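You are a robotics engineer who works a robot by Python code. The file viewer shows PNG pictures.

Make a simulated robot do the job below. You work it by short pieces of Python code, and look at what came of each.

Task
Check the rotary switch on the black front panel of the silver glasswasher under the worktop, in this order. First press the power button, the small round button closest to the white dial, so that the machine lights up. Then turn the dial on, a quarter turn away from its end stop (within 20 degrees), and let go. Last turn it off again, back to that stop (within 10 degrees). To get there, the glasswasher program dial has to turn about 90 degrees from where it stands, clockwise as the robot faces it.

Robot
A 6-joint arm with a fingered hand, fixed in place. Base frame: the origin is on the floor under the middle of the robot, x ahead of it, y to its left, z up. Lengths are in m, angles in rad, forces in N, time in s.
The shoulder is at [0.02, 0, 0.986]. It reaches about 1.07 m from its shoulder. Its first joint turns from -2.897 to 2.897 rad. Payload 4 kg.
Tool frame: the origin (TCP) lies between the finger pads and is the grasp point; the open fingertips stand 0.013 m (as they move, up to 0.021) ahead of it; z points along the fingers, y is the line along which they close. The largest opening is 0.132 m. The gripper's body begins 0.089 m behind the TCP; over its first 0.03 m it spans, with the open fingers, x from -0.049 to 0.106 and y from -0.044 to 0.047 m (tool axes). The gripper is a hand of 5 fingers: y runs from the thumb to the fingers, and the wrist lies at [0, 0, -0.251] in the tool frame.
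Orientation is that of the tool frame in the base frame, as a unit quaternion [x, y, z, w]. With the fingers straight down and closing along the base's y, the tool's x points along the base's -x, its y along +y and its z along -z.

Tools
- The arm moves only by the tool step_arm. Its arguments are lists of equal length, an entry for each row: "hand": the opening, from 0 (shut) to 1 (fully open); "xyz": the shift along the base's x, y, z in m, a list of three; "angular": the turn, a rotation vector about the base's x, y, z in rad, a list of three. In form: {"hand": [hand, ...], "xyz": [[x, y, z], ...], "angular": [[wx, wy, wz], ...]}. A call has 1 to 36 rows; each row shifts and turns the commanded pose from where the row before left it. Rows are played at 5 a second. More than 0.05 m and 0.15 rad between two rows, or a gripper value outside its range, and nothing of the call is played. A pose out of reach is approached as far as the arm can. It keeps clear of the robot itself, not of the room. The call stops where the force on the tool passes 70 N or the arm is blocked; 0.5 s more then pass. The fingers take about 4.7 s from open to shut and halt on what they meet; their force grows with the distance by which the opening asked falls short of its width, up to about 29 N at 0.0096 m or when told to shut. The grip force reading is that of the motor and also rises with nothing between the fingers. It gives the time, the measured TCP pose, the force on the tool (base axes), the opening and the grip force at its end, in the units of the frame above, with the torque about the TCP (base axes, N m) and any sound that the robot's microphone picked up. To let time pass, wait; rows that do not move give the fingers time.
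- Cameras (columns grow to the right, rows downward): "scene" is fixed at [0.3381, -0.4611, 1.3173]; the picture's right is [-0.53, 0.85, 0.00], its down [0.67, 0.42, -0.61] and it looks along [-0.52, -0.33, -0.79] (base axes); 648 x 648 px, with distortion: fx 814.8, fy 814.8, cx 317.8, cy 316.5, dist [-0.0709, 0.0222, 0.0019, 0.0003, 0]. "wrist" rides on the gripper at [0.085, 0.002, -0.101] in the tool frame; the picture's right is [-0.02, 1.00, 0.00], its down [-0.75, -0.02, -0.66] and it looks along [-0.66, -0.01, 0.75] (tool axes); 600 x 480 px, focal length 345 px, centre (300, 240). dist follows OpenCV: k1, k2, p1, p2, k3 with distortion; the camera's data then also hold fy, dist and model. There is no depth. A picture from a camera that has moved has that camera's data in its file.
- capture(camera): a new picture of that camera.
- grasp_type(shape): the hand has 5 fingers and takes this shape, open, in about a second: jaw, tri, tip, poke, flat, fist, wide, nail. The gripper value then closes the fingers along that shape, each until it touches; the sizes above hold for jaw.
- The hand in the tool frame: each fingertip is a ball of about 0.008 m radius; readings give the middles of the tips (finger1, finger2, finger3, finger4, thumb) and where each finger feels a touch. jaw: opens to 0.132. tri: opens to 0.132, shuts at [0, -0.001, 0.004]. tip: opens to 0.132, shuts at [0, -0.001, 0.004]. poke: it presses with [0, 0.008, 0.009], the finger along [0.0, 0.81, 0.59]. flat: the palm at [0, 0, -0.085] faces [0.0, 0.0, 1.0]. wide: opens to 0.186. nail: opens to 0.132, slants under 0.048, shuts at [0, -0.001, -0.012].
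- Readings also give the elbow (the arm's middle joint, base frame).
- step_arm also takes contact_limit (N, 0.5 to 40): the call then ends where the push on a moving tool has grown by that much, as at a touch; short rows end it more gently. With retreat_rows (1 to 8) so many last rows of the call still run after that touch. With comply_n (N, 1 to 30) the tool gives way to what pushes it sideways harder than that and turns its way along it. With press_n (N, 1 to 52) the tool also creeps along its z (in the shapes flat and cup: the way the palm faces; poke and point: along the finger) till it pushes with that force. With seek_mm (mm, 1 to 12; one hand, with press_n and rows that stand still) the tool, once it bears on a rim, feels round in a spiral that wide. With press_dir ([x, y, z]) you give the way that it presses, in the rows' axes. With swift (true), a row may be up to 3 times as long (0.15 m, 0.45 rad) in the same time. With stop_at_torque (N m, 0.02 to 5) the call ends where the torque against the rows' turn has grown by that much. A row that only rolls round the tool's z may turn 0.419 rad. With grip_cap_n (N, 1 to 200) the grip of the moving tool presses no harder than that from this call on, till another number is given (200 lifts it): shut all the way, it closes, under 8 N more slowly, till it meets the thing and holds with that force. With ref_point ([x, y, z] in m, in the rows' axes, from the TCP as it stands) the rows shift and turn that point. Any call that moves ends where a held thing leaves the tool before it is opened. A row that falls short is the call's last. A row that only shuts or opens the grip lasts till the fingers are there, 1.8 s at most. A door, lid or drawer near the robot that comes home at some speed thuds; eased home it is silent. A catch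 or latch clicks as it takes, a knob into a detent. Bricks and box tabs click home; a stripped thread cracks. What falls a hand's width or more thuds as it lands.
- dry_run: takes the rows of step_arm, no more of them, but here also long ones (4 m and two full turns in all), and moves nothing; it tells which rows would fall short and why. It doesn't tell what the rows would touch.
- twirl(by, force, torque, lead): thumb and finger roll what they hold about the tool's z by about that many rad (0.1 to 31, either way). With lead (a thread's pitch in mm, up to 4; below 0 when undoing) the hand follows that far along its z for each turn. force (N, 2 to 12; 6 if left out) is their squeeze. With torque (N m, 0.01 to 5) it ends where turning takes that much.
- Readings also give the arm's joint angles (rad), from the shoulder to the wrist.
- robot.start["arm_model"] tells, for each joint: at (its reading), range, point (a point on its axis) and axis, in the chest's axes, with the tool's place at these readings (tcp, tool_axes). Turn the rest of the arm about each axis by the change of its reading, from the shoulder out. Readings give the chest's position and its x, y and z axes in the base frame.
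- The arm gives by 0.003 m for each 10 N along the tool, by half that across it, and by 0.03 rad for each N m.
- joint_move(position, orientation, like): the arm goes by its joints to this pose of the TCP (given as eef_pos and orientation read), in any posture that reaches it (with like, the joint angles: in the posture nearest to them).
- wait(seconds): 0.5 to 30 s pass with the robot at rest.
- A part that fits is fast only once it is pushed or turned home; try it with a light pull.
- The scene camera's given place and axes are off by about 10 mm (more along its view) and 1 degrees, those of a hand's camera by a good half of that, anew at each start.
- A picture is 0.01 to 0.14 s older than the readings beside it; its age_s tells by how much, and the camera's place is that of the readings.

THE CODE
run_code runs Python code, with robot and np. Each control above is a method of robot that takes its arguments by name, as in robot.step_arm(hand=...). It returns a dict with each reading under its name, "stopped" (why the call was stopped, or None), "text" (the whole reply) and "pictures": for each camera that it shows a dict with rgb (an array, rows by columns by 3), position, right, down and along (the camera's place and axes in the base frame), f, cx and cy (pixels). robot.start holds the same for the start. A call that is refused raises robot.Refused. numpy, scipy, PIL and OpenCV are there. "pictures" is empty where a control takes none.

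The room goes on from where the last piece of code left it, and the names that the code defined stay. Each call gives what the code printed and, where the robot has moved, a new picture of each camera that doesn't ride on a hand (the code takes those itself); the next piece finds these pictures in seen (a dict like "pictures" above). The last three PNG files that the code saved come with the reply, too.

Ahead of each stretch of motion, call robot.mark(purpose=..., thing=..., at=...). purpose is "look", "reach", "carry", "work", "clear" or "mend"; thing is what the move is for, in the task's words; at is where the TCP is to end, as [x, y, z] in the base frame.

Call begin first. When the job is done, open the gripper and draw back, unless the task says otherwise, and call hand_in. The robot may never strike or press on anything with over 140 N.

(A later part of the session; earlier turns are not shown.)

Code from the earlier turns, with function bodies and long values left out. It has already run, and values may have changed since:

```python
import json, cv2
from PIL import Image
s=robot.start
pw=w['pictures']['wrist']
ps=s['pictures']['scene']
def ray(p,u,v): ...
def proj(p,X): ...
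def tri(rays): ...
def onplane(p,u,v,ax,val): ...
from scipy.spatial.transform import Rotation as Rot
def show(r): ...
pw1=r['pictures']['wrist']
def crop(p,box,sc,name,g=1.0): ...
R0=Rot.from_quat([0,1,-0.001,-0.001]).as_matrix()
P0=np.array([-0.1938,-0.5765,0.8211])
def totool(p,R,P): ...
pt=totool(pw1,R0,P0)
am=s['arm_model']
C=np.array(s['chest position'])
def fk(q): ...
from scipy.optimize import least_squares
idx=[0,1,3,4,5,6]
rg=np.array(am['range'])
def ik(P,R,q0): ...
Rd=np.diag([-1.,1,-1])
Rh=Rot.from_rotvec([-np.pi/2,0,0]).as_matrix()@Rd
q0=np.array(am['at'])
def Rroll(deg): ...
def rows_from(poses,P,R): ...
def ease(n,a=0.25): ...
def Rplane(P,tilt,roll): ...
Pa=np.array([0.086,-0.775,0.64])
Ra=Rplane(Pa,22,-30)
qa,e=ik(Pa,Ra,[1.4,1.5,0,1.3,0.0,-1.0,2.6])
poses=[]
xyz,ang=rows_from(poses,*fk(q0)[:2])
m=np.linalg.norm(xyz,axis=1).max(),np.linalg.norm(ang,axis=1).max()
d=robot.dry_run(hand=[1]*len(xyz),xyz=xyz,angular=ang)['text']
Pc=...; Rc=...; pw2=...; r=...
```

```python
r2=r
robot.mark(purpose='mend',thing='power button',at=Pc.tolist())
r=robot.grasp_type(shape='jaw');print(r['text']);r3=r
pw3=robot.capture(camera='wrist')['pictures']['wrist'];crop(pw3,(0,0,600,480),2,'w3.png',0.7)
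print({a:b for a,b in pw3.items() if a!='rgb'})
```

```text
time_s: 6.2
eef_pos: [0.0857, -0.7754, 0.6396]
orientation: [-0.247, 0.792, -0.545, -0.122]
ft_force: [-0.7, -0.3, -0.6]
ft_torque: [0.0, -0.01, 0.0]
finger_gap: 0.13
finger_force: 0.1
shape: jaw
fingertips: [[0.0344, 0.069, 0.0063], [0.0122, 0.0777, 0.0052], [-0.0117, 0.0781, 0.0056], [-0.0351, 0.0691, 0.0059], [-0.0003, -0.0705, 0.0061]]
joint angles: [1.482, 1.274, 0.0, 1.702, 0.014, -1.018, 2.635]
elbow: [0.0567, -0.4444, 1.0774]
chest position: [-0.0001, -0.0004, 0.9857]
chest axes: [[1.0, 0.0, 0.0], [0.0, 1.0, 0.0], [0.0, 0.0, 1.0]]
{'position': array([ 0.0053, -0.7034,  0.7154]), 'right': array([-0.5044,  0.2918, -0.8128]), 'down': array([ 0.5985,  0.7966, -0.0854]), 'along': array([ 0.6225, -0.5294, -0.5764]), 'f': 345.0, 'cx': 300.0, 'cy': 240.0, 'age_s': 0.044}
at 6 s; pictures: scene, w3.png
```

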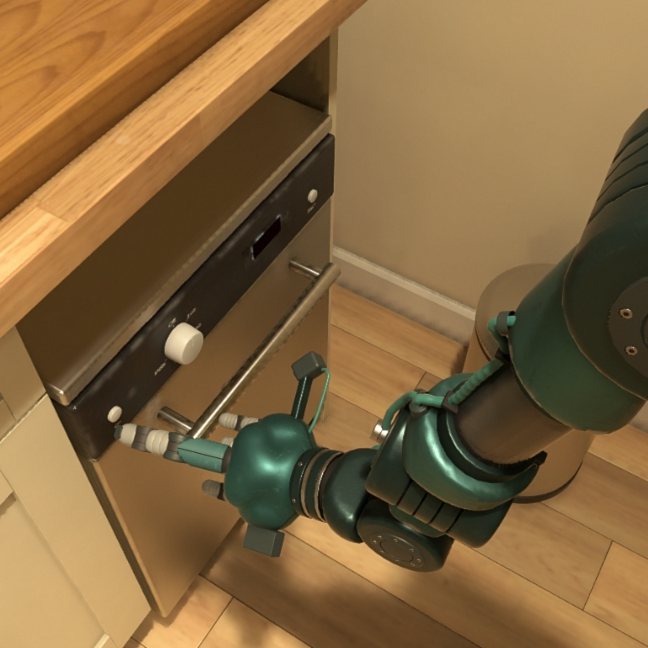

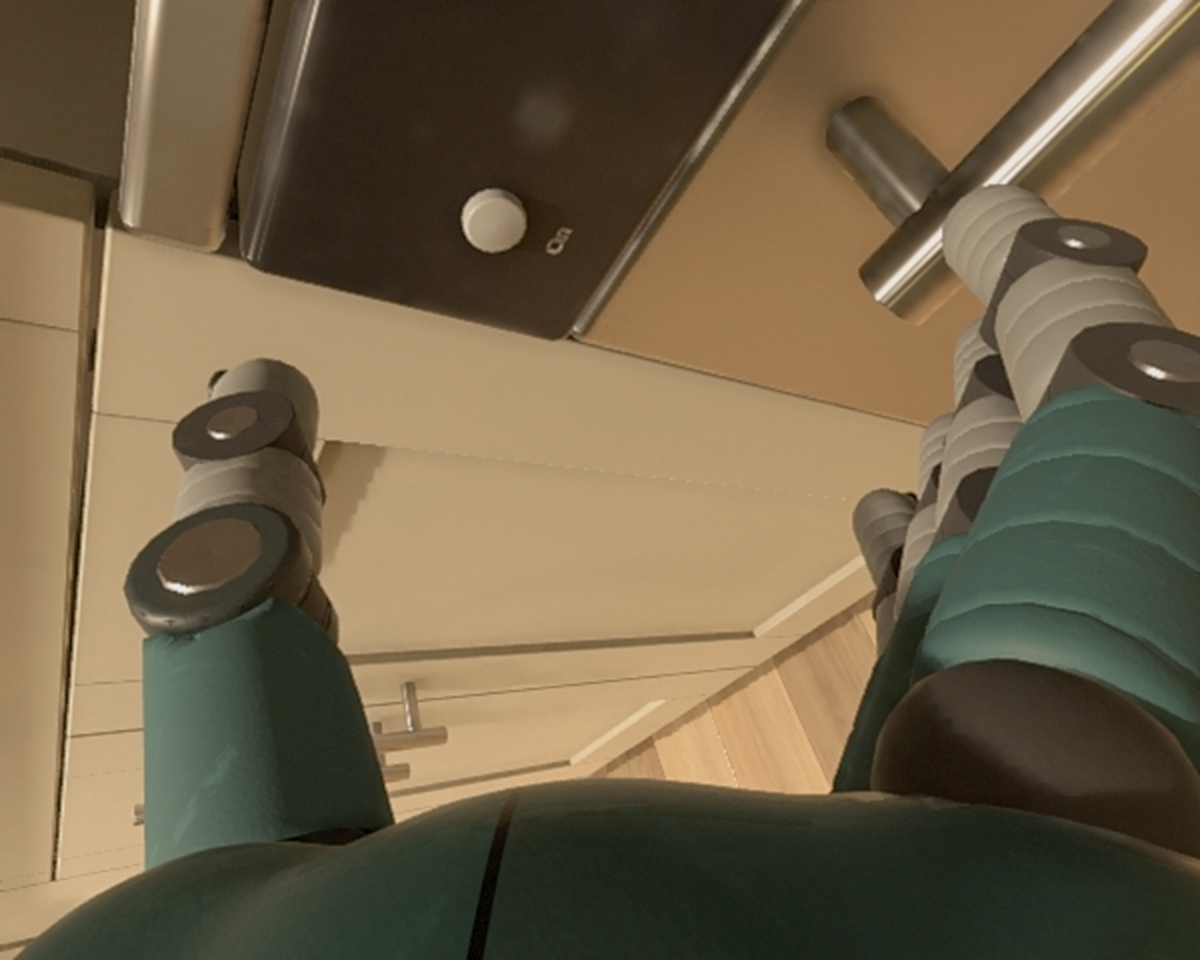

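```python
camt={k:np.array(pt[k]) for k in('position','right','down','along')}
def toolpose(p):
    A=np.array([p['right'],p['down'],p['along']]).T;B=np.array([camt['right'],camt['down'],camt['along']]).T
    R=Rot.from_matrix(A@B.T).as_matrix();return p['position']-R@camt['position'],R
def corr(p,x):
    A=np.array([p['right'],p['down'],p['along']]).T;q=dict(p)
    q['position']=p['position']+A@x[:3];A=A@Rot.from_rotvec(x[3:6]).as_matrix()
    q['right'],q['down'],q['along']=A.T;return q
def tipw(p,t): P,R=toolpose(p);return P+R@np.array(t)
known=[(pw1,(326,176),tipw(pw1,[0.0359,0.0087,-0.031]),3),(pw1,(323,328),tipw(pw1,[-0.0349,0.0087,-0.0302]),3),
(pw2,(336,180),tipw(pw2,r2['fingertips'][0]),3),(pw2,(327.5,333.5),tipw(pw2,r2['fingertips'][3]),3),(pw2,(364,222.5),tipw(pw2,r2['fingertips'][1]),3),
(pw3,(500,118),tipw(pw3,r3['fingertips'][0]),4),(pw3,(134,201),tipw(pw3,r3['fingertips'][4]),4),(pw3,(442.5,260),tipw(pw3,r3['fingertips'][3]),4),
(ps,(451,185),tipw(pw,s['fingertips'][4]),2),(ps,(596.5,275),tipw(pw,s['fingertips'][3]),2),(ps,(470+372/6,120+555/6),tipw(pw1,[-0.0349,0.0087,-0.0302]),2),
(ps,(128,433),tipw(pw3,r3['fingertips'][4]),3),(ps,(203,490),tipw(pw2,r2['fingertips'][3]),2),(ps,(223,418),tipw(pw2,r2['fingertips'][0]),2)]
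L={'btn':[(ps,(115.7,414.5),.7),(pw1,(100.7,304.5),.7),(pw3,(248.5,112.5),.7)],
'on':[(ps,(117.6,424.4),.7),(pw1,(104.7,293),.7),(pw3,(279.5,120.5),.7)],
'led':[(ps,(131.6,393),1),(pw1,(88.8,290.5),1),(pw3,(271.5,57.5),1.5)],
'post':[(ps,(162.5,413),1.5),(pw1,(104.7,229.5),1.5),(pw3,(428,62.5),2)],
'hend':[(ps,(187.5,447.5),1),(pw1,(144.5,240),1.5),(pw3,(446.5,146.5),2)],
'dial':[(ps,(192.7,349),.7),(pw1,(78.7,254.5),.7)],
'offdot':[(ps,(173.2,326),.5),(pw1,(49.4,269.6),.5)],
'eco':[(ps,(191.4,313),.7),(pw1,(41,245),.7)]}
def ba():
    global xs,xw,LM
    names=list(L);X0=np.array([tri([ray(p,*uv) for p,uv,_ in L[n]])[0] for n in names])
    def f(x):
        o=[x[:3]/[.01,.01,.015],x[3:6]/.017,x[6:9]/[.006,.006,.009],x[9:12]/.01]
        c=lambda p:corr(p,x[:6] if 'dist' in p else x[6:12])
        for p,uv,X,sg in known:o.append((proj(c(p),X)-uv)/sg)
        for i,n in enumerate(names):
            for p,uv,sg in L[n]:o.append((proj(c(p),x[12+3*i:15+3*i])-uv)/sg)
        return np.concatenate(o)
    o=least_squares(f,np.r_[np.zeros(12),X0.ravel()],x_scale=0.01,loss='soft_l1')
    xs,xw=o.x[:6],o.x[6:12];LM=dict(zip(names,o.x[12:].reshape(-1,3)))
    sd=np.sqrt(np.diag(np.linalg.inv(o.jac.T@o.jac)))
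    print('scene',xs,'wrist',xw)
    for i,n in enumerate(names):print(n,LM[n],sd[12+3*i:15+3*i])
    print(np.round(o.fun,1))
ba()
```

```text
scene [-0.0025 -0.0015 -0.0047  0.0097  0.0025 -0.0004] wrist [ 0.0016  0.0078 -0.0042 -0.0059  0.0003 -0.0029]
btn [ 0.0933 -0.8499  0.6395] [0.001  0.0016 0.0011]
on [ 0.0935 -0.8527  0.6194] [0.0011 0.0017 0.0013]
led [ 0.0648 -0.854   0.6393] [0.001  0.0019 0.0014]
post [ 0.0325 -0.8567  0.553 ] [0.0013 0.0028 0.003 ]
hend [ 0.0519 -0.8064  0.5537] [0.0012 0.0021 0.0027]
dial [-0.0069 -0.8314  0.6464] [0.001  0.0016 0.0016]
offdot [-0.0069 -0.8525  0.6699] [0.0009 0.0016 0.0015]
eco [-0.0351 -0.8523  0.661 ] [0.001  0.0017 0.0017]
[-0.2 -0.1 -0.3  0.6  0.1 -0.   0.3  1.3 -0.5 -0.6  0.  -0.3 -0.  -0.6
 -1.   0.4  1.2  0.7 -0.7 -0.3  1.4 -1.1 -0.8  0.1 -2.2  1.5  0.5  0.7
  1.  -1.5 -0.7 -0.3 -0.2  1.  -1.4  0.1  0.1  0.4  0.4  0.3  0.2  0.4
 -0.2  0.1 -0.  -0.1 -0.2 -0.2  0.3  0.1  0.1 -0.  -0.  -0.7 -0.1  0.2
  0.2  0.4  0.   0.1  0.3 -0.3 -0.2 -0.2  0.2  0.1 -0.  -0.5 -0.4 -0.
 -0.2 -0.3  0.4 -0.1  0.   0.1 -0.1  0.   0.1  0.2 -0.2  0.1]
at 6 s; pictures: none, as the robot has not moved
```

```python
from scipy.spatial.transform import Slerp
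def line(P,R,n,P0=None,R0=None,a=0.25):
    P0=Pc if P0 is None else P0;R0=Rc if R0 is None else R0
    sl=Slerp([0,1],Rot.from_matrix([R0,R]))
    return [(P0+(P-P0)*t,sl(min(t,1)).as_matrix()) for t in ease(n,a)]
def go(poses,hand,**kw):
    global Pc,Rc
    xyz,ang=rows_from(poses,Pc,Rc)
    h=[float(hand)]*len(xyz) if np.isscalar(hand) else [float(x) for x in hand]
    r=robot.step_arm(hand=h,xyz=xyz,angular=ang,**kw);print(r['text'])
    if r['stopped'] is None: Pc,Rc=poses[-1][0].copy(),poses[-1][1].copy()
    else: Pc,Rc=np.array(r['eef_pos']),Rot.from_quat(r['orientation']).as_matrix()
    return r
def check(poses,q):
    for p,R in poses:
        q,e=ik(p,R,q);print(p,q,round(e,4))
B=LM['btn'];f1=np.array([0.035,0.041,0.012])
Rb=Rplane([0.13,-0.83],22,-100)
Pb=B+np.array([0,0.008+0.025,0])-Rb@f1
for t in [f1,[0.012,0.041,0.012],[-0.035,0.041,0.012],[0,-0.043,0.012],[0.106,0,-0.09]]:print(Pb+Rb@np.array(t))
poses=line(Pb,Rb,13);check(poses,qa)
xyz,ang=rows_from(poses,Pc,Rc);print(np.linalg.norm(ang,axis=1).max())
for i,(p,R) in enumerate(poses):
    g=max(0.5,1-(i+1)*0.2/4.7)*0.066+0.009
    print(p+R@[0,-g,0.012],p+R@[0.035,g,0.012],p+R@[-0.035,g,0.012])
```

```text
[ 0.0933 -0.8169  0.6395]
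[ 0.0882 -0.8091  0.6185]
[ 0.0779 -0.7929  0.5756]
[ 0.1669 -0.7887  0.594 ]
[ 0.1362 -0.7396  0.7359]
[ 0.0866 -0.7752  0.6395] [ 1.4846  1.2751  0.      1.7037  0.0009 -1.0244  2.5996] 0.0
[ 0.0884 -0.7757  0.6378] [ 1.4822  1.2795  0.      1.6989  0.0017 -1.0251  2.5427] 0.0
[ 0.0914 -0.7766  0.6351] [ 1.4782  1.2866  0.      1.6908  0.0025 -1.0259  2.4473] 0.0
[ 0.0952 -0.7777  0.6316] [ 1.4734  1.2958  0.      1.6801  0.0027 -1.0261  2.3225] 0.0
[ 0.0991 -0.7788  0.628 ] [ 1.4688  1.3047  0.      1.6693  0.0021 -1.0254  2.1969] 0.0
[ 0.103  -0.7799  0.6245] [ 1.4643  1.3134  0.      1.6584  0.0011 -1.0237  2.0708] 0.0
[ 0.1068 -0.781   0.6209] [ 1.4599  1.3218  0.      1.6473 -0.0001 -1.0211  1.9446] 0.0
[ 0.1107 -0.7822  0.6174] [ 1.4554  1.33    0.      1.6362 -0.0012 -1.0175  1.8184] 0.0
[ 0.1146 -0.7833  0.6139] [ 1.4509  1.338   0.      1.6249 -0.002  -1.0131  1.6926] 0.0
[ 0.1184 -0.7844  0.6103] [ 1.4463  1.3458  0.      1.6135 -0.0021 -1.0077  1.5673] 0.0
[ 0.1214 -0.7853  0.6076] [ 1.4426  1.3516  0.      1.6046 -0.0017 -1.003   1.4715] 0.0
[ 0.1232 -0.7858  0.606 ] [ 1.4403  1.3551  0.      1.5992 -0.0012 -0.9999  1.4143] 0.0
[ 0.1238 -0.786   0.6054] [ 1.4395  1.3562  0.      1.5975 -0.0009 -0.9988  1.3953] 0.0
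0.1269216502761959
[ 0.1267 -0.8061  0.6923] [ 0.0191 -0.7757  0.5944] [ 0.0777 -0.7571  0.5609]
[ 0.1303 -0.8046  0.6864] [ 0.0203 -0.7788  0.5986] [ 0.0765 -0.7591  0.5619]
[ 0.1366 -0.8027  0.678 ] [ 0.0221 -0.7834  0.6041] [ 0.0741 -0.7619  0.5624]
[ 0.1443 -0.8003  0.6674] [ 0.0254 -0.789   0.6106] [ 0.0711 -0.7655  0.563 ]
[ 0.1508 -0.798   0.6567] [ 0.0304 -0.7943  0.6169] [ 0.069  -0.7693  0.5641]
[ 0.156  -0.7958  0.6459] [ 0.0368 -0.7992  0.6228] [ 0.0677 -0.7732  0.5656]
[ 0.1601 -0.7938  0.6353] [ 0.0447 -0.8038  0.628 ] [ 0.0674 -0.7771  0.5674]
[ 0.1631 -0.7921  0.625 ] [ 0.0537 -0.8078  0.6325] [ 0.068  -0.781   0.5694]
[ 0.1652 -0.7907  0.6151] [ 0.0639 -0.8113  0.636 ] [ 0.0694 -0.7848  0.5714]
[ 0.1664 -0.7896  0.6058] [ 0.075  -0.8143  0.6384] [ 0.0716 -0.7885  0.5734]
[ 0.1662 -0.7891  0.5991] [ 0.0846 -0.816   0.6394] [ 0.0745 -0.7911  0.5748]
[ 0.1655 -0.789   0.5954] [ 0.0909 -0.8168  0.6396] [ 0.0768 -0.7925  0.5754]
[ 0.1659 -0.7889  0.5942] [ 0.0923 -0.8171  0.6396] [ 0.0769 -0.7931  0.5757]
at 6 s; pictures: none, as the robot has not moved
```

```python
Rb=Rplane([0.13,-0.83],22,-90)
Pb=B+np.array([0,0.008+0.025,0])-Rb@f1
poses=line(Pb,Rb,13)
poses=[(p+np.array([0.004,0.004,0.004])*np.sin(np.pi*t),R) for (p,R),t in zip(poses,ease(13))]
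robot.mark(purpose='reach',thing='power button',at=Pb.tolist())
r4=go(poses,0.5)
pw4=robot.capture(camera='wrist')['pictures']['wrist'];crop(pw4,(0,0,600,480),2,'w4.png',0.7)
ps4=robot.capture(camera='scene')['pictures']['scene'];crop(ps4,(60,330,260,560),5,'s4.png',0.8)
for t in r4['fingertips']:
    X=tipw(pw4,t);print(X,proj(corr(pw4,xw),X),proj(corr(ps,xs),X))
print(proj(corr(pw4,xw),B))
```

```text
time_s: 9.3
eef_pos: [0.1304, -0.7875, 0.6123]
orientation: [0.623, -0.547, 0.421, 0.367]
ft_force: [-0.2, -0.2, -0.2]
ft_torque: [0.0, -0.02, -0.04]
finger_gap: 0.065
finger_force: 0.0
shape: jaw
fingertips: [[0.0348, 0.0399, 0.0053], [0.0122, 0.0398, 0.0058], [-0.0122, 0.0397, 0.0055], [-0.0348, 0.0404, 0.0046], [-0.0003, -0.0424, 0.0035]]
joint angles: [1.426, 1.344, 0.0, 1.6, 0.019, -0.986, 1.595]
elbow: [0.0868, -0.4436, 1.051]
joints allow a turn about the tool's z of: [1.396, -4.538]
chest position: [-0.0001, -0.0004, 0.9857]
chest axes: [[1.0, 0.0, 0.0], [0.0, 1.0, 0.0], [0.0, 0.0, 1.0]]
[ 0.0932 -0.8099  0.6419] [411.9748 119.74  ] [147.0639 432.6189]
[ 0.0923 -0.802   0.6208] [399.7082 176.9653] [157.5    446.7284]
[ 0.0912 -0.7926  0.5983] [389.7082 226.7062] [168.9927 461.5233]
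[ 0.0894 -0.7835  0.5776] [384.1174 265.0042] [180.1265 474.2004]
[ 0.1729 -0.7842  0.6103] [191.9275 209.8311] [119.6657 525.5902]
[408.6193  49.9156]
at 9 s; pictures: scene, w4.png, s4.png
```

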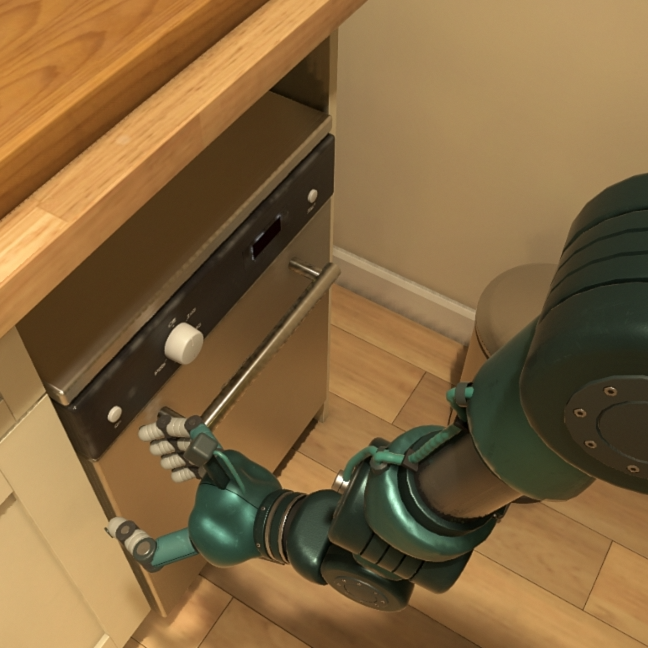

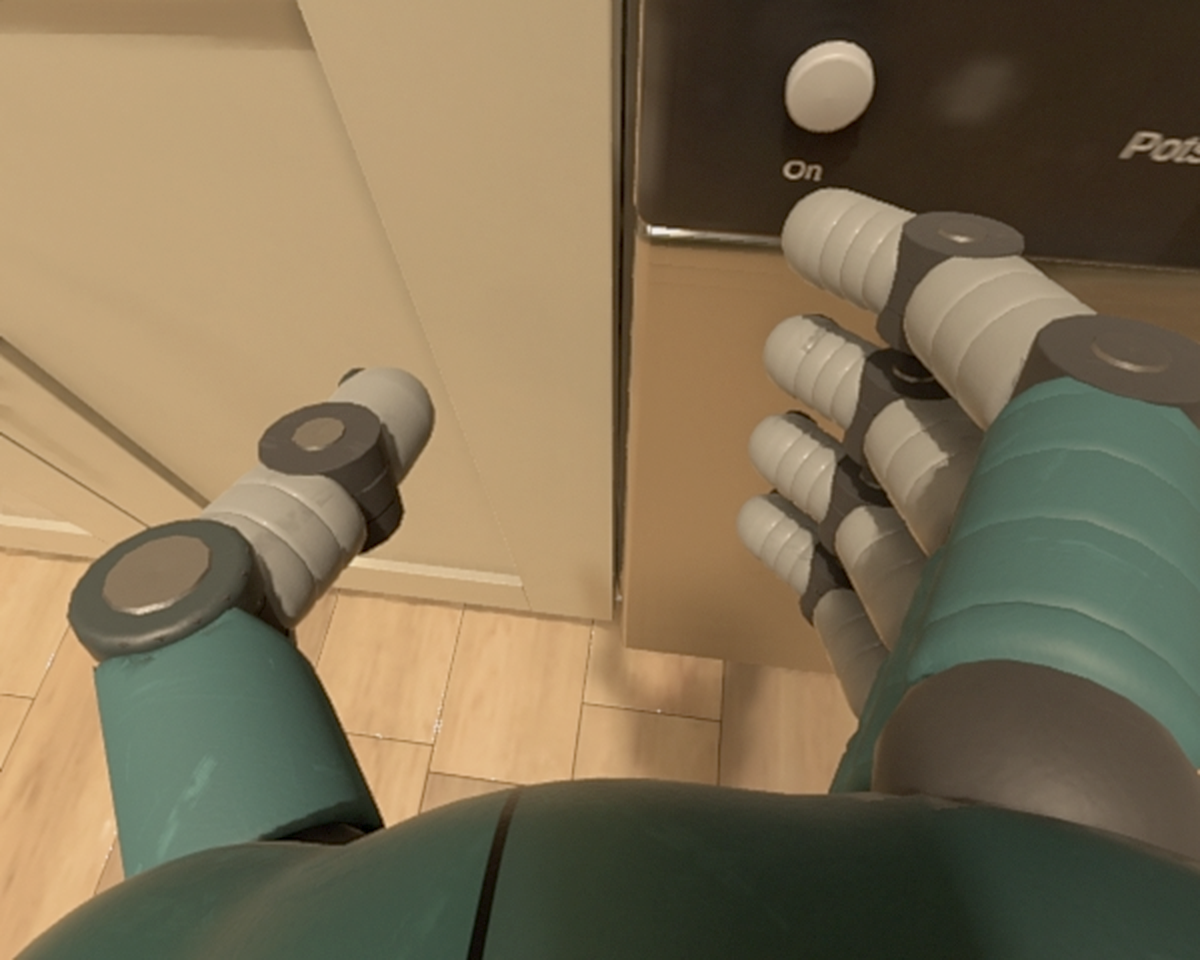

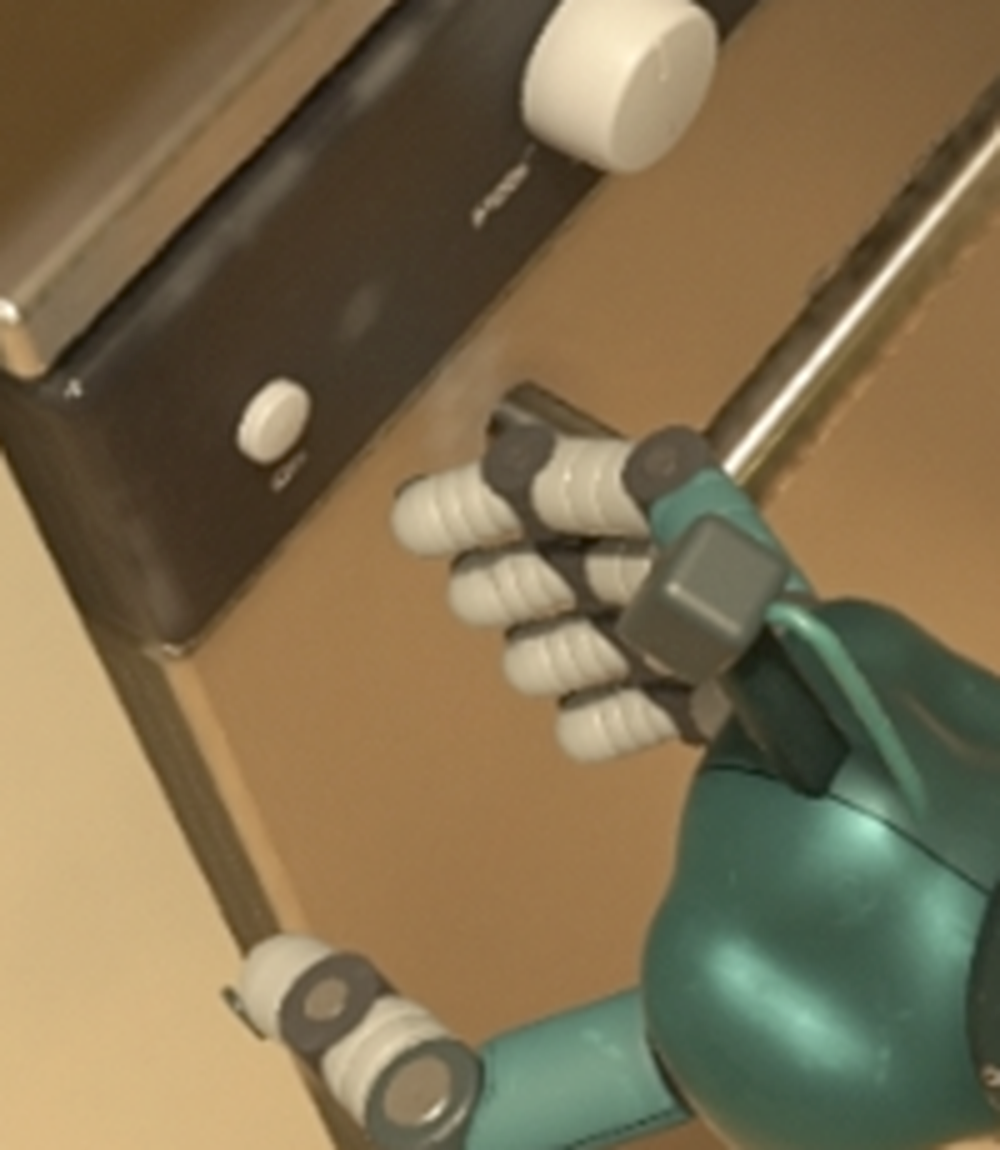

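```python
for t,uv,us in zip(r4['fingertips'],[(415,118),(402,177),(391.5,224.5),(384.5,262),(193,208)],[(432,516),(485,590),(540,660),(591,727),(287,975)]):
    X=tipw(pw4,t);known.append((pw4,uv,X,2));known.append((ps,(60+us[0]/5,330+us[1]/5),X,1))
L['btn'].append((pw4,(416,45.5),1.2));L['on'].append((pw4,(401,85),1.2));L['led'].append((pw4,(488,45),2))
L['pots']=[(ps,(60+483/5,330+215/5),1),(pw4,(570,73),2)]
ba()
B=LM['btn'];print(B-tipw(pw4,r4['fingertips'][0]))
```

```text
scene [-0.0013  0.004  -0.0036  0.0175  0.0014 -0.0035] wrist [ 0.0007  0.0086 -0.0037 -0.0035  0.0011 -0.0109]
btn [ 0.093  -0.848   0.6417] [0.0006 0.0009 0.0007]
on [ 0.0934 -0.851   0.6216] [0.0005 0.0008 0.0006]
led [ 0.0651 -0.8523  0.6415] [0.0006 0.001  0.0008]
post [ 0.0327 -0.8552  0.5563] [0.001  0.0021 0.0024]
hend [ 0.0517 -0.8052  0.557 ] [0.0008 0.0015 0.002 ]
dial [-0.0067 -0.8302  0.6487] [0.0008 0.001  0.0012]
offdot [-0.0064 -0.8512  0.6722] [0.0007 0.0009 0.001 ]
eco [-0.0346 -0.8511  0.6636] [0.0008 0.0011 0.0013]
pots [ 0.03   -0.8506  0.6339] [0.0016 0.0022 0.0021]
[-0.1  0.4 -0.2  1.   0.1 -0.2  0.1  1.4 -0.4 -0.4  0.1 -1.1  1.2 -1.4
 -0.6  0.2  2.4 -0.1 -0.2 -0.5  2.3 -1.5  0.1  0.  -1.8  0.9  0.9  0.8
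  1.  -1.2 -0.6 -0.  -0.2  1.1 -1.8  0.1 -0.5  0.7  0.   0.5  0.3  0.4
 -0.3 -0.2  0.2 -0.3 -0.5 -0.7  0.1  1.  -0.   0.3  0.6  1.5  0.9 -0.3
  0.3 -0.1  0.7  1.1  0.7  0.1 -0.1  0.  -0.9 -1.3 -1.1  1.4 -0.2 -0.2
  0.4  0.1 -0.3 -0.5 -0.2  0.7 -0.1 -0.5  0.1  0.3 -0.1 -0.1 -0.2  0.5
 -0.1  0.2  0.5 -0.1 -0.1 -0.4  0.1  0.   0.  -0.2 -0.2 -0.  -0.3 -0.4
  0.4 -0.1  0.   0.  -0.   0.   0.1  0.2 -0.2  0.1 -0.2  0.1  0.1  0.1]
[-0.0002 -0.038  -0.0002]
at 9 s; pictures: none, as the robot has not moved
```

```python
st=np.cumsum([0.004,0.005,0.005,0.005,0.005,0.003,0.002]+[0.0015]*7)
poses=[(Pc+np.array([0,-d,0]),Rc.copy()) for d in st]
robot.mark(purpose='work',thing='power button',at=(Pc+[0,-0.034,0]).tolist())
r5=go(poses,0.5,contact_limit=6)
pw5=robot.capture(camera='wrist')['pictures']['wrist'];crop(pw5,(0,0,600,480),2,'w5.png',0.7)
ps5=robot.capture(camera='scene')['pictures']['scene'];crop(ps5,(60,170,360,520),3,'s5.png',0.8)
print(tipw(pw5,r5['fingertips'][0]))
```

```text
time_s: 11.9
eef_pos: [0.1306, -0.8164, 0.6128]
orientation: [0.623, -0.545, 0.42, 0.371]
ft_force: [1.3, 2.5, -1.0]
ft_torque: [-0.07, -0.01, -0.06]
finger_gap: 0.0649
finger_force: 0.1
shape: jaw
fingertips: [[0.0348, 0.0399, 0.0053], [0.0122, 0.0398, 0.0058], [-0.0122, 0.0397, 0.0055], [-0.0348, 0.0404, 0.0046], [-0.0003, -0.0424, 0.0035]]
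touch: [[0.0392, 0.0408, 0.0142], -, -, -, -]
joint angles: [1.431, 1.368, 0.0, 1.494, 0.016, -0.911, 1.583]
elbow: [0.0847, -0.4495, 1.0358]
joints allow a turn about the tool's z of: [1.396, -4.538]
chest position: [-0.0001, -0.0004, 0.9857]
chest axes: [[1.0, 0.0, 0.0], [0.0, 1.0, 0.0], [0.0, 0.0, 1.0]]
heard: click
stopped in row 10: the force on the tool changed by as much as was asked; the commanded pose now lies on the row's line, as far along as the tool got
[ 0.0931 -0.8396  0.641 ]
at 12 s; pictures: scene, w5.png, s5.png
```

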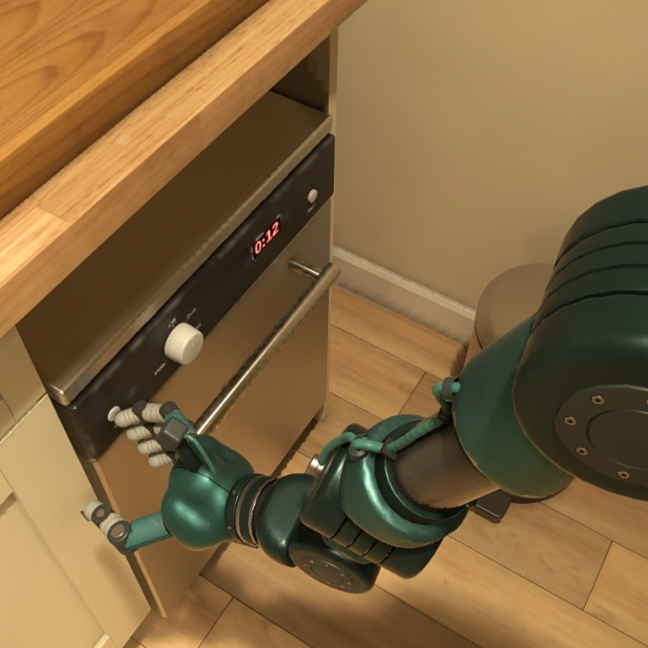

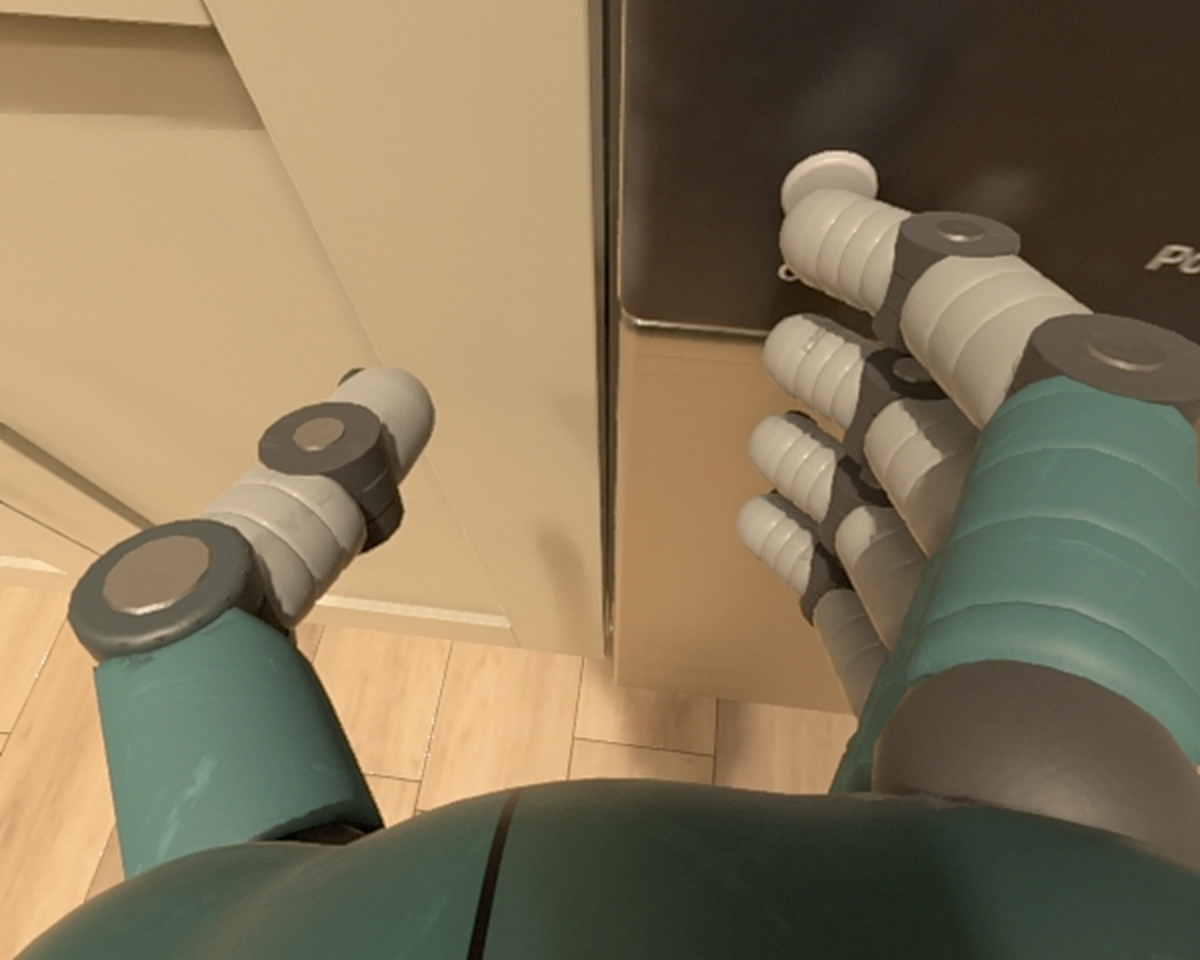

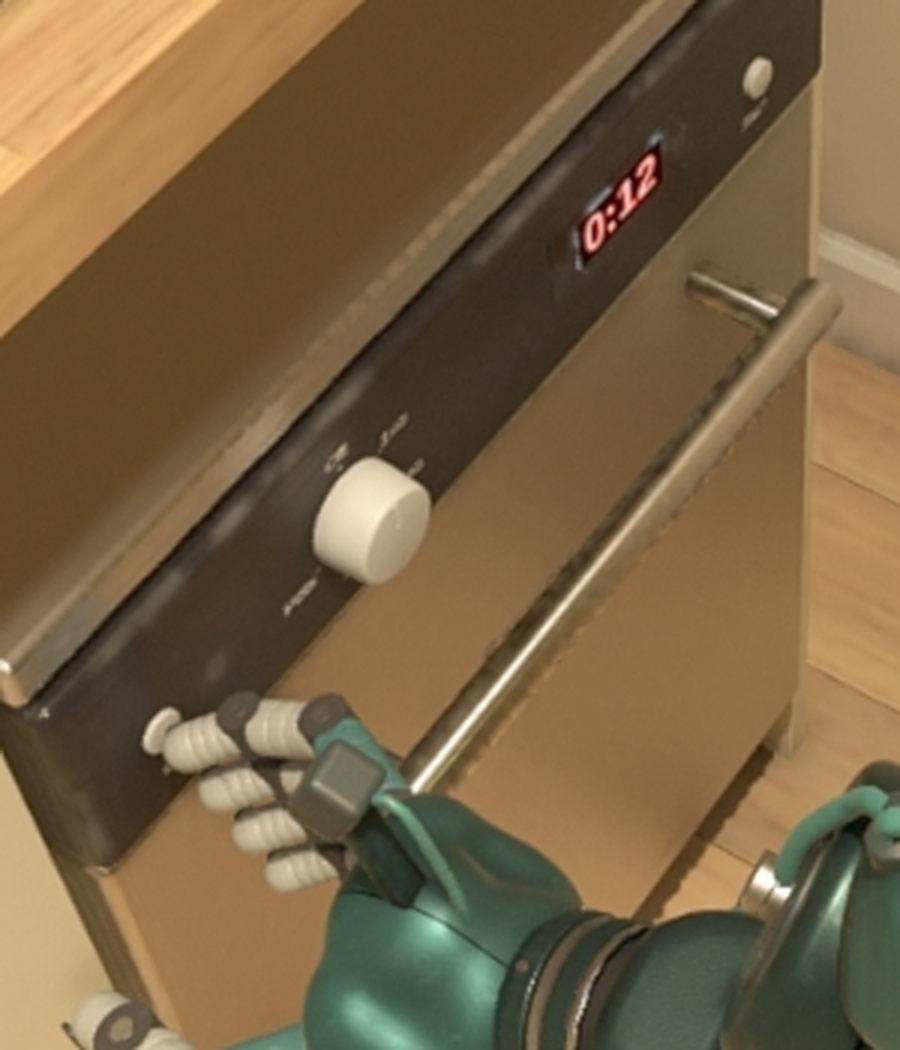

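```python
P4,R4=toolpose(pw4);ptc=totool(corr(pw4,xw),R4,P4)
J={n:onplane(ptc,u/2,v/2,0,x) for n,u,v,x in [('thmp',157,575,0.013),('thip',320,433,0.011),('dip',958,235,0.045),('pip',1133,348,0.046)]}
print(J)
psc=corr(ps,xs)
for y in(-0.828,-0.830,-0.833):
    print([onplane(psc,60+u/5,260+v/5,1,y) for u,v in[(697,366),(627,522),(664,444),(716,400),(610,480)]])
print('base',[onplane(psc,60+u/5,260+v/5,1,-0.852) for u,v in[(615,311),(535,475),(523,430),(560,352)]])
def spheres():
    S=[]
    for x in(0.035,0.012,-0.012,-0.035):
        c=[np.array([x,0.04,0.006]),np.r_[x,J['dip'][1:]],np.r_[x,J['pip'][1:]],np.array([x,0.035,-0.095])]
        for a,b in zip(c,c[1:]):S+=[(a+(b-a)*t,0.010) for t in(0,.33,.66)]
    c=[np.array([0,-0.0424,0.0045]),np.r_[0,J['thip'][1:]],np.r_[0,J['thmp'][1:]],np.array([0,-0.035,-0.095])]
    for a,b in zip(c,c[1:]):S+=[(a+(b-a)*t,0.012) for t in(0,.33,.66)]
    return np.array([a for a,_ in S]),np.array([b for _,b in S])
SP,SR=spheres()
D=np.array([-0.0067,-0.830,0.646])
def clr(P,R):
    X=P+SP@R.T
    h=np.sqrt(np.maximum(0,X[:,0]-0.052)**2+(X[:,1]+0.805)**2+(X[:,2]-0.557)**2)-0.009-SR
    rr=np.maximum(0,np.hypot(X[:,0]-D[0],X[:,2]-D[2])-0.019);d=np.hypot(rr,np.maximum(0,X[:,1]-D[1]))-SR
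    return np.array([h.min(),d.min(),(X[:,1]-SR+0.852).min()])
for roll in range(-200,-20,15):print(roll,clr(np.array([D[0],-0.832,D[2]]),Rplane(D,0,roll)))
Pg=np.array([D[0]+0.001,-0.80,D[2]+0.002]);Rg=Rplane(D,5,-160)
def bez(ctrl,R,n,a=0.25,rs=0.0):
    sl=Slerp([0,1],Rot.from_matrix([Rc,R]));out=[]
    for t in ease(n,a):
        c=[Pc]+[np.array(x) for x in ctrl]
        while len(c)>1:c=[u+(v-u)*t for u,v in zip(c,c[1:])]
        out.append((c[0],sl(float(np.clip((t-rs)/(1-rs),0,1))).as_matrix()))
    return out
poses=bez([Pc+[0,0.045,0.003],Pg+[0.01,0.02,0.002],Pg],Rg,14,rs=0.06)
q=r5['joint angles']
for p,R in poses:
    q,e=ik(p,R,q);print(p,q,clr(p,R))
xyz,ang=rows_from(poses,Pc,Rc);print(np.linalg.norm(ang,axis=1).max())
```

```text
{'thmp': array([ 0.013 , -0.0572, -0.0499]), 'thip': array([ 0.011 , -0.0465, -0.0169]), 'dip': array([ 0.045 ,  0.0485, -0.0191]), 'pip': array([ 0.046 ,  0.0536, -0.0497])}
[array([-0.018 , -0.828 ,  0.6638]), array([ 0.0093, -0.828 ,  0.6417]), array([-0.0049, -0.828 ,  0.6522]), array([-0.0216, -0.828 ,  0.6484]), array([ 0.0114, -0.828 ,  0.6587])]
[array([-0.0199, -0.83  ,  0.6603]), array([ 0.0075, -0.83  ,  0.6381]), array([-0.0068, -0.83  ,  0.6486]), array([-0.0236, -0.83  ,  0.6447]), array([ 0.0096, -0.83  ,  0.6551])]
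[array([-0.0229, -0.833 ,  0.655 ]), array([ 0.0048, -0.833 ,  0.6326]), array([-0.0096, -0.833 ,  0.6432]), array([-0.0265, -0.833 ,  0.6393]), array([ 0.0069, -0.833 ,  0.6498])]
base [array([-0.0212, -0.852 ,  0.662 ]), array([ 0.0096, -0.852 ,  0.6405]), array([ 0.0099, -0.852 ,  0.6564]), array([-0.0042, -0.852 ,  0.6667])]
-200 [0.0195 0.0114 0.0025]
-185 [0.0165 0.0114 0.0028]
-170 [0.017  0.0114 0.0031]
-155 [0.0209 0.0113 0.0029]
-140 [0.0281 0.0113 0.0026]
-125 [0.0381 0.0113 0.0024]
-110 [0.0504 0.0112 0.0022]
-95 [0.0396 0.0112 0.0021]
-80 [0.027  0.0112 0.0022]
-65 [0.0172 0.0113 0.0023]
-50 [0.0111 0.0113 0.0025]
-35 [0.0089 0.0113 0.0027]
[ 0.1305 -0.8146  0.6129] [ 1.4306  1.3639  0.      1.5055  0.0177 -0.9179  1.5844] [0.0225 0.0613 0.0038]
[ 0.1295 -0.8096  0.6135] [ 1.4311  1.3583  0.      1.5255  0.0172 -0.9323  1.5839] [0.0227 0.0615 0.0088]
[ 0.1254 -0.8023  0.6152] [ 1.4195  1.3541  0.      1.5548  0.0728 -0.9672  1.5575] [0.0215 0.0637 0.0164]
[ 0.1153 -0.7943  0.6184] [ 1.4106  1.3511  0.      1.5889  0.1498 -1.0142  1.5093] [0.0214 0.0603 0.0251]
[ 0.1013 -0.7887  0.6226] [ 1.4125  1.3504  0.      1.6154  0.2133 -1.0588  1.4482] [0.0285 0.0512 0.0316]
[ 0.0845 -0.7853  0.6273] [ 1.4238  1.3519  0.      1.6345  0.261  -1.1021  1.3716] [0.0394 0.0387 0.036 ]
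[ 0.0662 -0.7838  0.6323] [ 1.4431  1.3553  0.      1.6459  0.2903 -1.1446  1.2769] [0.0503 0.0296 0.0387]
[ 0.0476 -0.7841  0.6371] [ 1.4685  1.3606  0.      1.6494  0.298  -1.1861  1.1611] [0.0422 0.0265 0.0398]
[ 0.03   -0.7859  0.6414] [ 1.4982  1.3677  0.      1.6451  0.2804 -1.2259  1.0209] [0.0359 0.0247 0.0395]
[ 0.0146 -0.7891  0.6449] [ 1.5305  1.3771  0.      1.6331  0.233  -1.2631  0.8523] [0.0346 0.0225 0.038 ]
[ 0.0027 -0.7933  0.6472] [ 1.5634  1.3897  0.      1.6134  0.1521 -1.2964  0.6519] [0.033  0.0227 0.0355]
[-0.0031 -0.7969  0.648 ] [ 1.5859  1.4017  0.      1.5943  0.074  -1.317   0.4897] [0.0315 0.0228 0.0332]
[-0.0052 -0.7992  0.6481] [ 1.5983  1.4104  0.      1.5806  0.0213 -1.3278  0.3869] [0.0304 0.022  0.0316]
[-0.0057 -0.8     0.648 ] [ 1.6021  1.4137  0.      1.5757  0.0032 -1.3312  0.3523] [0.03   0.0216 0.0311]
0.12273946255732908
at 12 s; pictures: none, as the robot has not moved
```

```python
D=np.array([-0.0067,-0.830,0.6485])
Pg=np.array([D[0]+0.001,-0.802,D[2]+0.001]);Rg=Rplane(D,4,-150)
poses=bez([Pc+[0,0.045,0.003],Pg+[0.01,0.02,0.002],Pg],Rg,13,rs=0.06)
print(np.min([clr(*p) for p in poses[1:]],axis=0))
robot.mark(purpose='reach',thing='white dial',at=[D[0],-0.832,D[2]])
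r6=go(poses,0.5)
pw6=robot.capture(camera='wrist')['pictures']['wrist'];crop(pw6,(0,0,600,480),2,'w6.png',0.7)
ps6=robot.capture(camera='scene')['pictures']['scene'];crop(ps6,(120,280,320,480),5,'s6.png',0.8)
print(proj(corr(pw6,xw),D))
```

```text
[0.0209 0.0202 0.0099]
time_s: 14.9
eef_pos: [-0.0059, -0.803, 0.6485]
orientation: [0.703, -0.205, 0.165, 0.661]
ft_force: [0.7, 0.1, 0.1]
ft_torque: [-0.01, 0.02, -0.01]
finger_gap: 0.0652
finger_force: 0.0
shape: jaw
fingertips: [[0.0355, 0.0413, 0.0045], [0.0122, 0.0398, 0.0058], [-0.0122, 0.0397, 0.0055], [-0.0348, 0.0404, 0.0046], [-0.0003, -0.0424, 0.0035]]
joint angles: [1.585, 1.422, 0.0, 1.56, 0.103, -1.337, 0.63]
elbow: [0.0117, -0.457, 1.0141]
joints allow a turn about the tool's z of: [2.618, -3.665]
chest position: [-0.0001, -0.0004, 0.9857]
chest axes: [[1.0, 0.0, 0.0], [0.0, 1.0, 0.0], [0.0, 0.0, 1.0]]
[303.8885 173.1146]
at 15 s; pictures: scene, w6.png, s6.png
```

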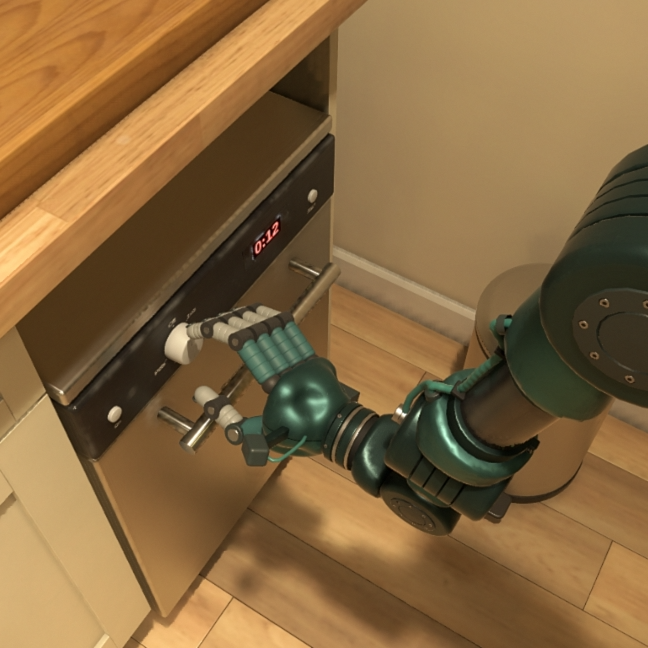

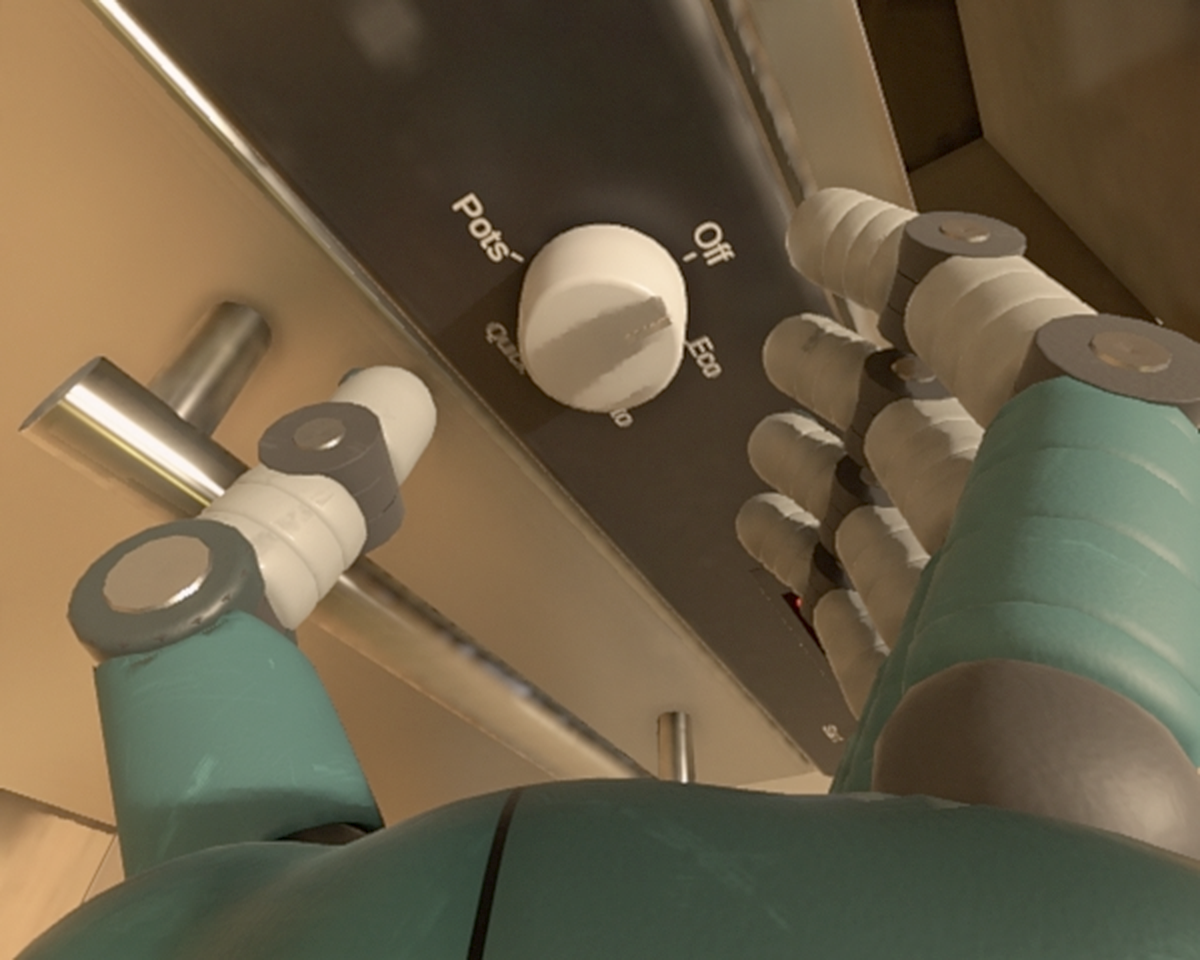

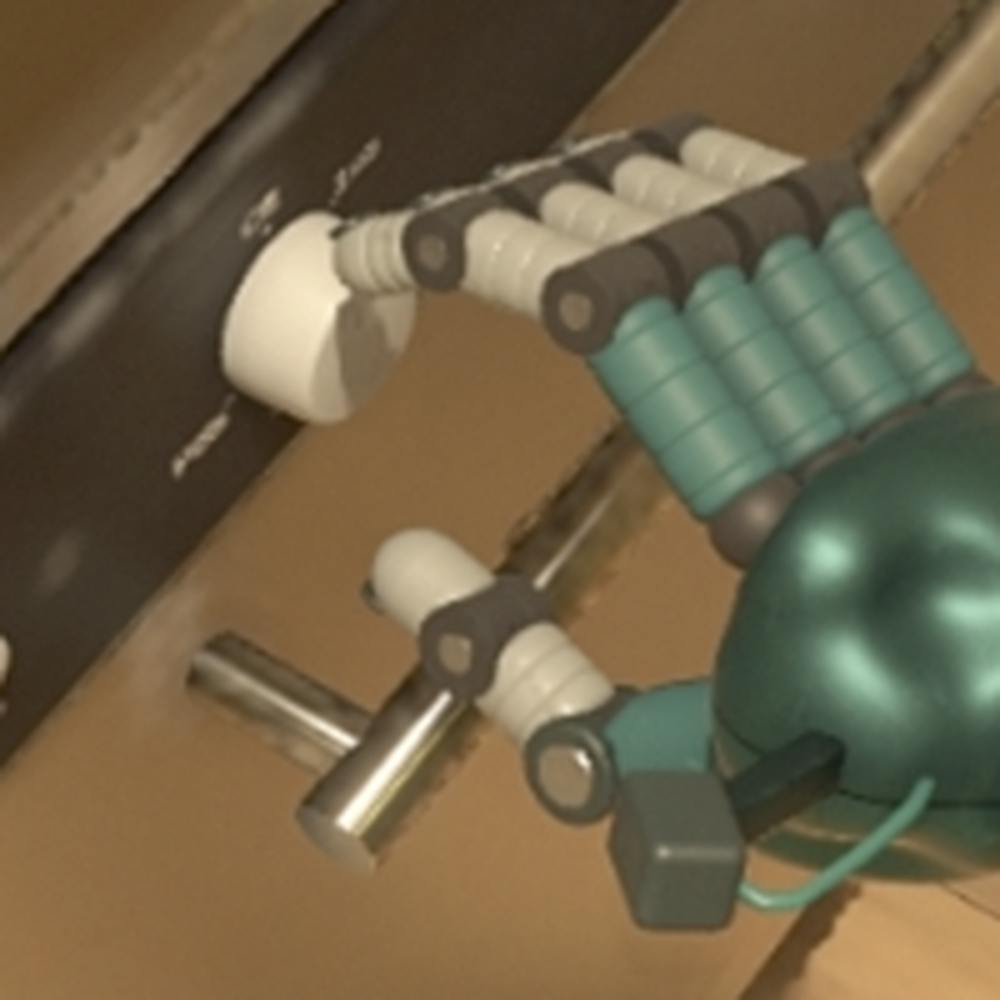

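```python
L['dial'].append((pw6,(301,174.5),1.5));L['offdot'].append((pw6,(345,128.5),.7));L['eco'].append((pw6,(352.5,179),1));L['pots'].append((pw6,(234,105),1.5));L['hend'].append((pw6,(32,198),2))
ba()
def rect(p,y,name=None,c=None,half=0.05,n=1000,g=1.0):
    c=D if c is None else c
    q=corr(p,xs if 'dist' in p else xw)
    a=(np.arange(n)+.5)/n*2*half-half
    U,V=np.meshgrid(a,a);X=np.stack([c[0]-U,np.full_like(U,y),c[2]-V],-1)-q['position']
    cc=np.stack([X@q['right'],X@q['down'],X@q['along']],-1)
    if 'dist' in p:
        K=np.array([[q['f'],0,q['cx']],[0,q['f'],q['cy']],[0,0,1]])
        uv=cv2.projectPoints(cc.reshape(-1,3),np.zeros(3),np.zeros(3),K,np.array(q['dist']))[0].reshape(n,n,2)
    else: uv=cc[...,:2]/cc[...,2:]*q['f']+[q['cx'],q['cy']]
    im=cv2.remap(p['rgb'],(uv[...,0]-.5).astype('f4'),(uv[...,1]-.5).astype('f4'),cv2.INTER_CUBIC)
    im=(255*(im/255.)**g).astype(np.uint8)
    cv2.drawMarker(im,(n//2,n//2),(255,0,0),cv2.MARKER_CROSS,20,1)
    if name:Image.fromarray(im).save(name)
    return im
D=LM['dial'].copy()
rect(pw6,D[1],'r6a.png');rect(pw6,LM['offdot'][1],'r6b.png');
```

```text
scene [-0.0014  0.0004 -0.002   0.0124  0.0017 -0.0019] wrist [ 0.0007  0.0079 -0.0034 -0.0066  0.002  -0.0035]
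btn [ 0.0925 -0.8482  0.6411] [0.0006 0.001  0.0006]
on [ 0.093 -0.851  0.621] [0.0004 0.0008 0.0006]
led [ 0.0646 -0.8522  0.6408] [0.0005 0.001  0.0008]
post [ 0.0328 -0.8552  0.555 ] [0.0009 0.0021 0.0023]
hend [ 0.0519 -0.8051  0.5562] [0.0006 0.0013 0.0018]
dial [-0.0071 -0.8304  0.6472] [0.0006 0.0009 0.0007]
offdot [-0.0072 -0.8516  0.6703] [0.0004 0.0008 0.0004]
eco [-0.0351 -0.8516  0.6612] [0.0006 0.0009 0.0006]
pots [ 0.0285 -0.8514  0.6321] [0.0009 0.0017 0.0012]
[-0.1  0.  -0.1  0.7  0.1 -0.1  0.1  1.3 -0.4 -0.7  0.2 -0.4  1.  -1.
 -0.4  0.4  2.3  0.3 -0.1 -0.2  2.3 -1.3  0.  -0.2 -2.   1.3  0.9  0.6
  1.1 -1.6 -0.3 -0.2  0.   0.9 -1.9  0.2 -0.5  0.7 -0.   0.5 -0.1  0.3
 -0.5 -0.2  0.  -0.4 -0.7 -0.8  0.1  0.9 -0.1  0.1  0.6  1.4  0.8 -0.5
 -0.   0.6  0.7  1.3  0.7 -0.  -0.   0.5 -0.6 -1.6 -1.5  1.9 -0.  -0.3
  0.5  0.6 -0.2 -0.8 -0.6  1.1  0.  -0.6  0.2  0.7 -0.1 -0.4 -0.4  0.7
 -0.2  0.4  0.4  0.1 -0.  -0.4  0.1  0.1 -0.  -0.  -0.2 -0.1  0.   0.1
 -0.3 -0.2  0.3 -0.1  0.1  0.1  0.1  0.3 -0.  -0.5  0.2 -0.3 -0.2  0.8
 -0.1 -0.4  0.5 -0.1  0.1 -0.6  0.   0.5 -0.  -0.4]
at 15 s; pictures: r6a.png, r6b.png
```

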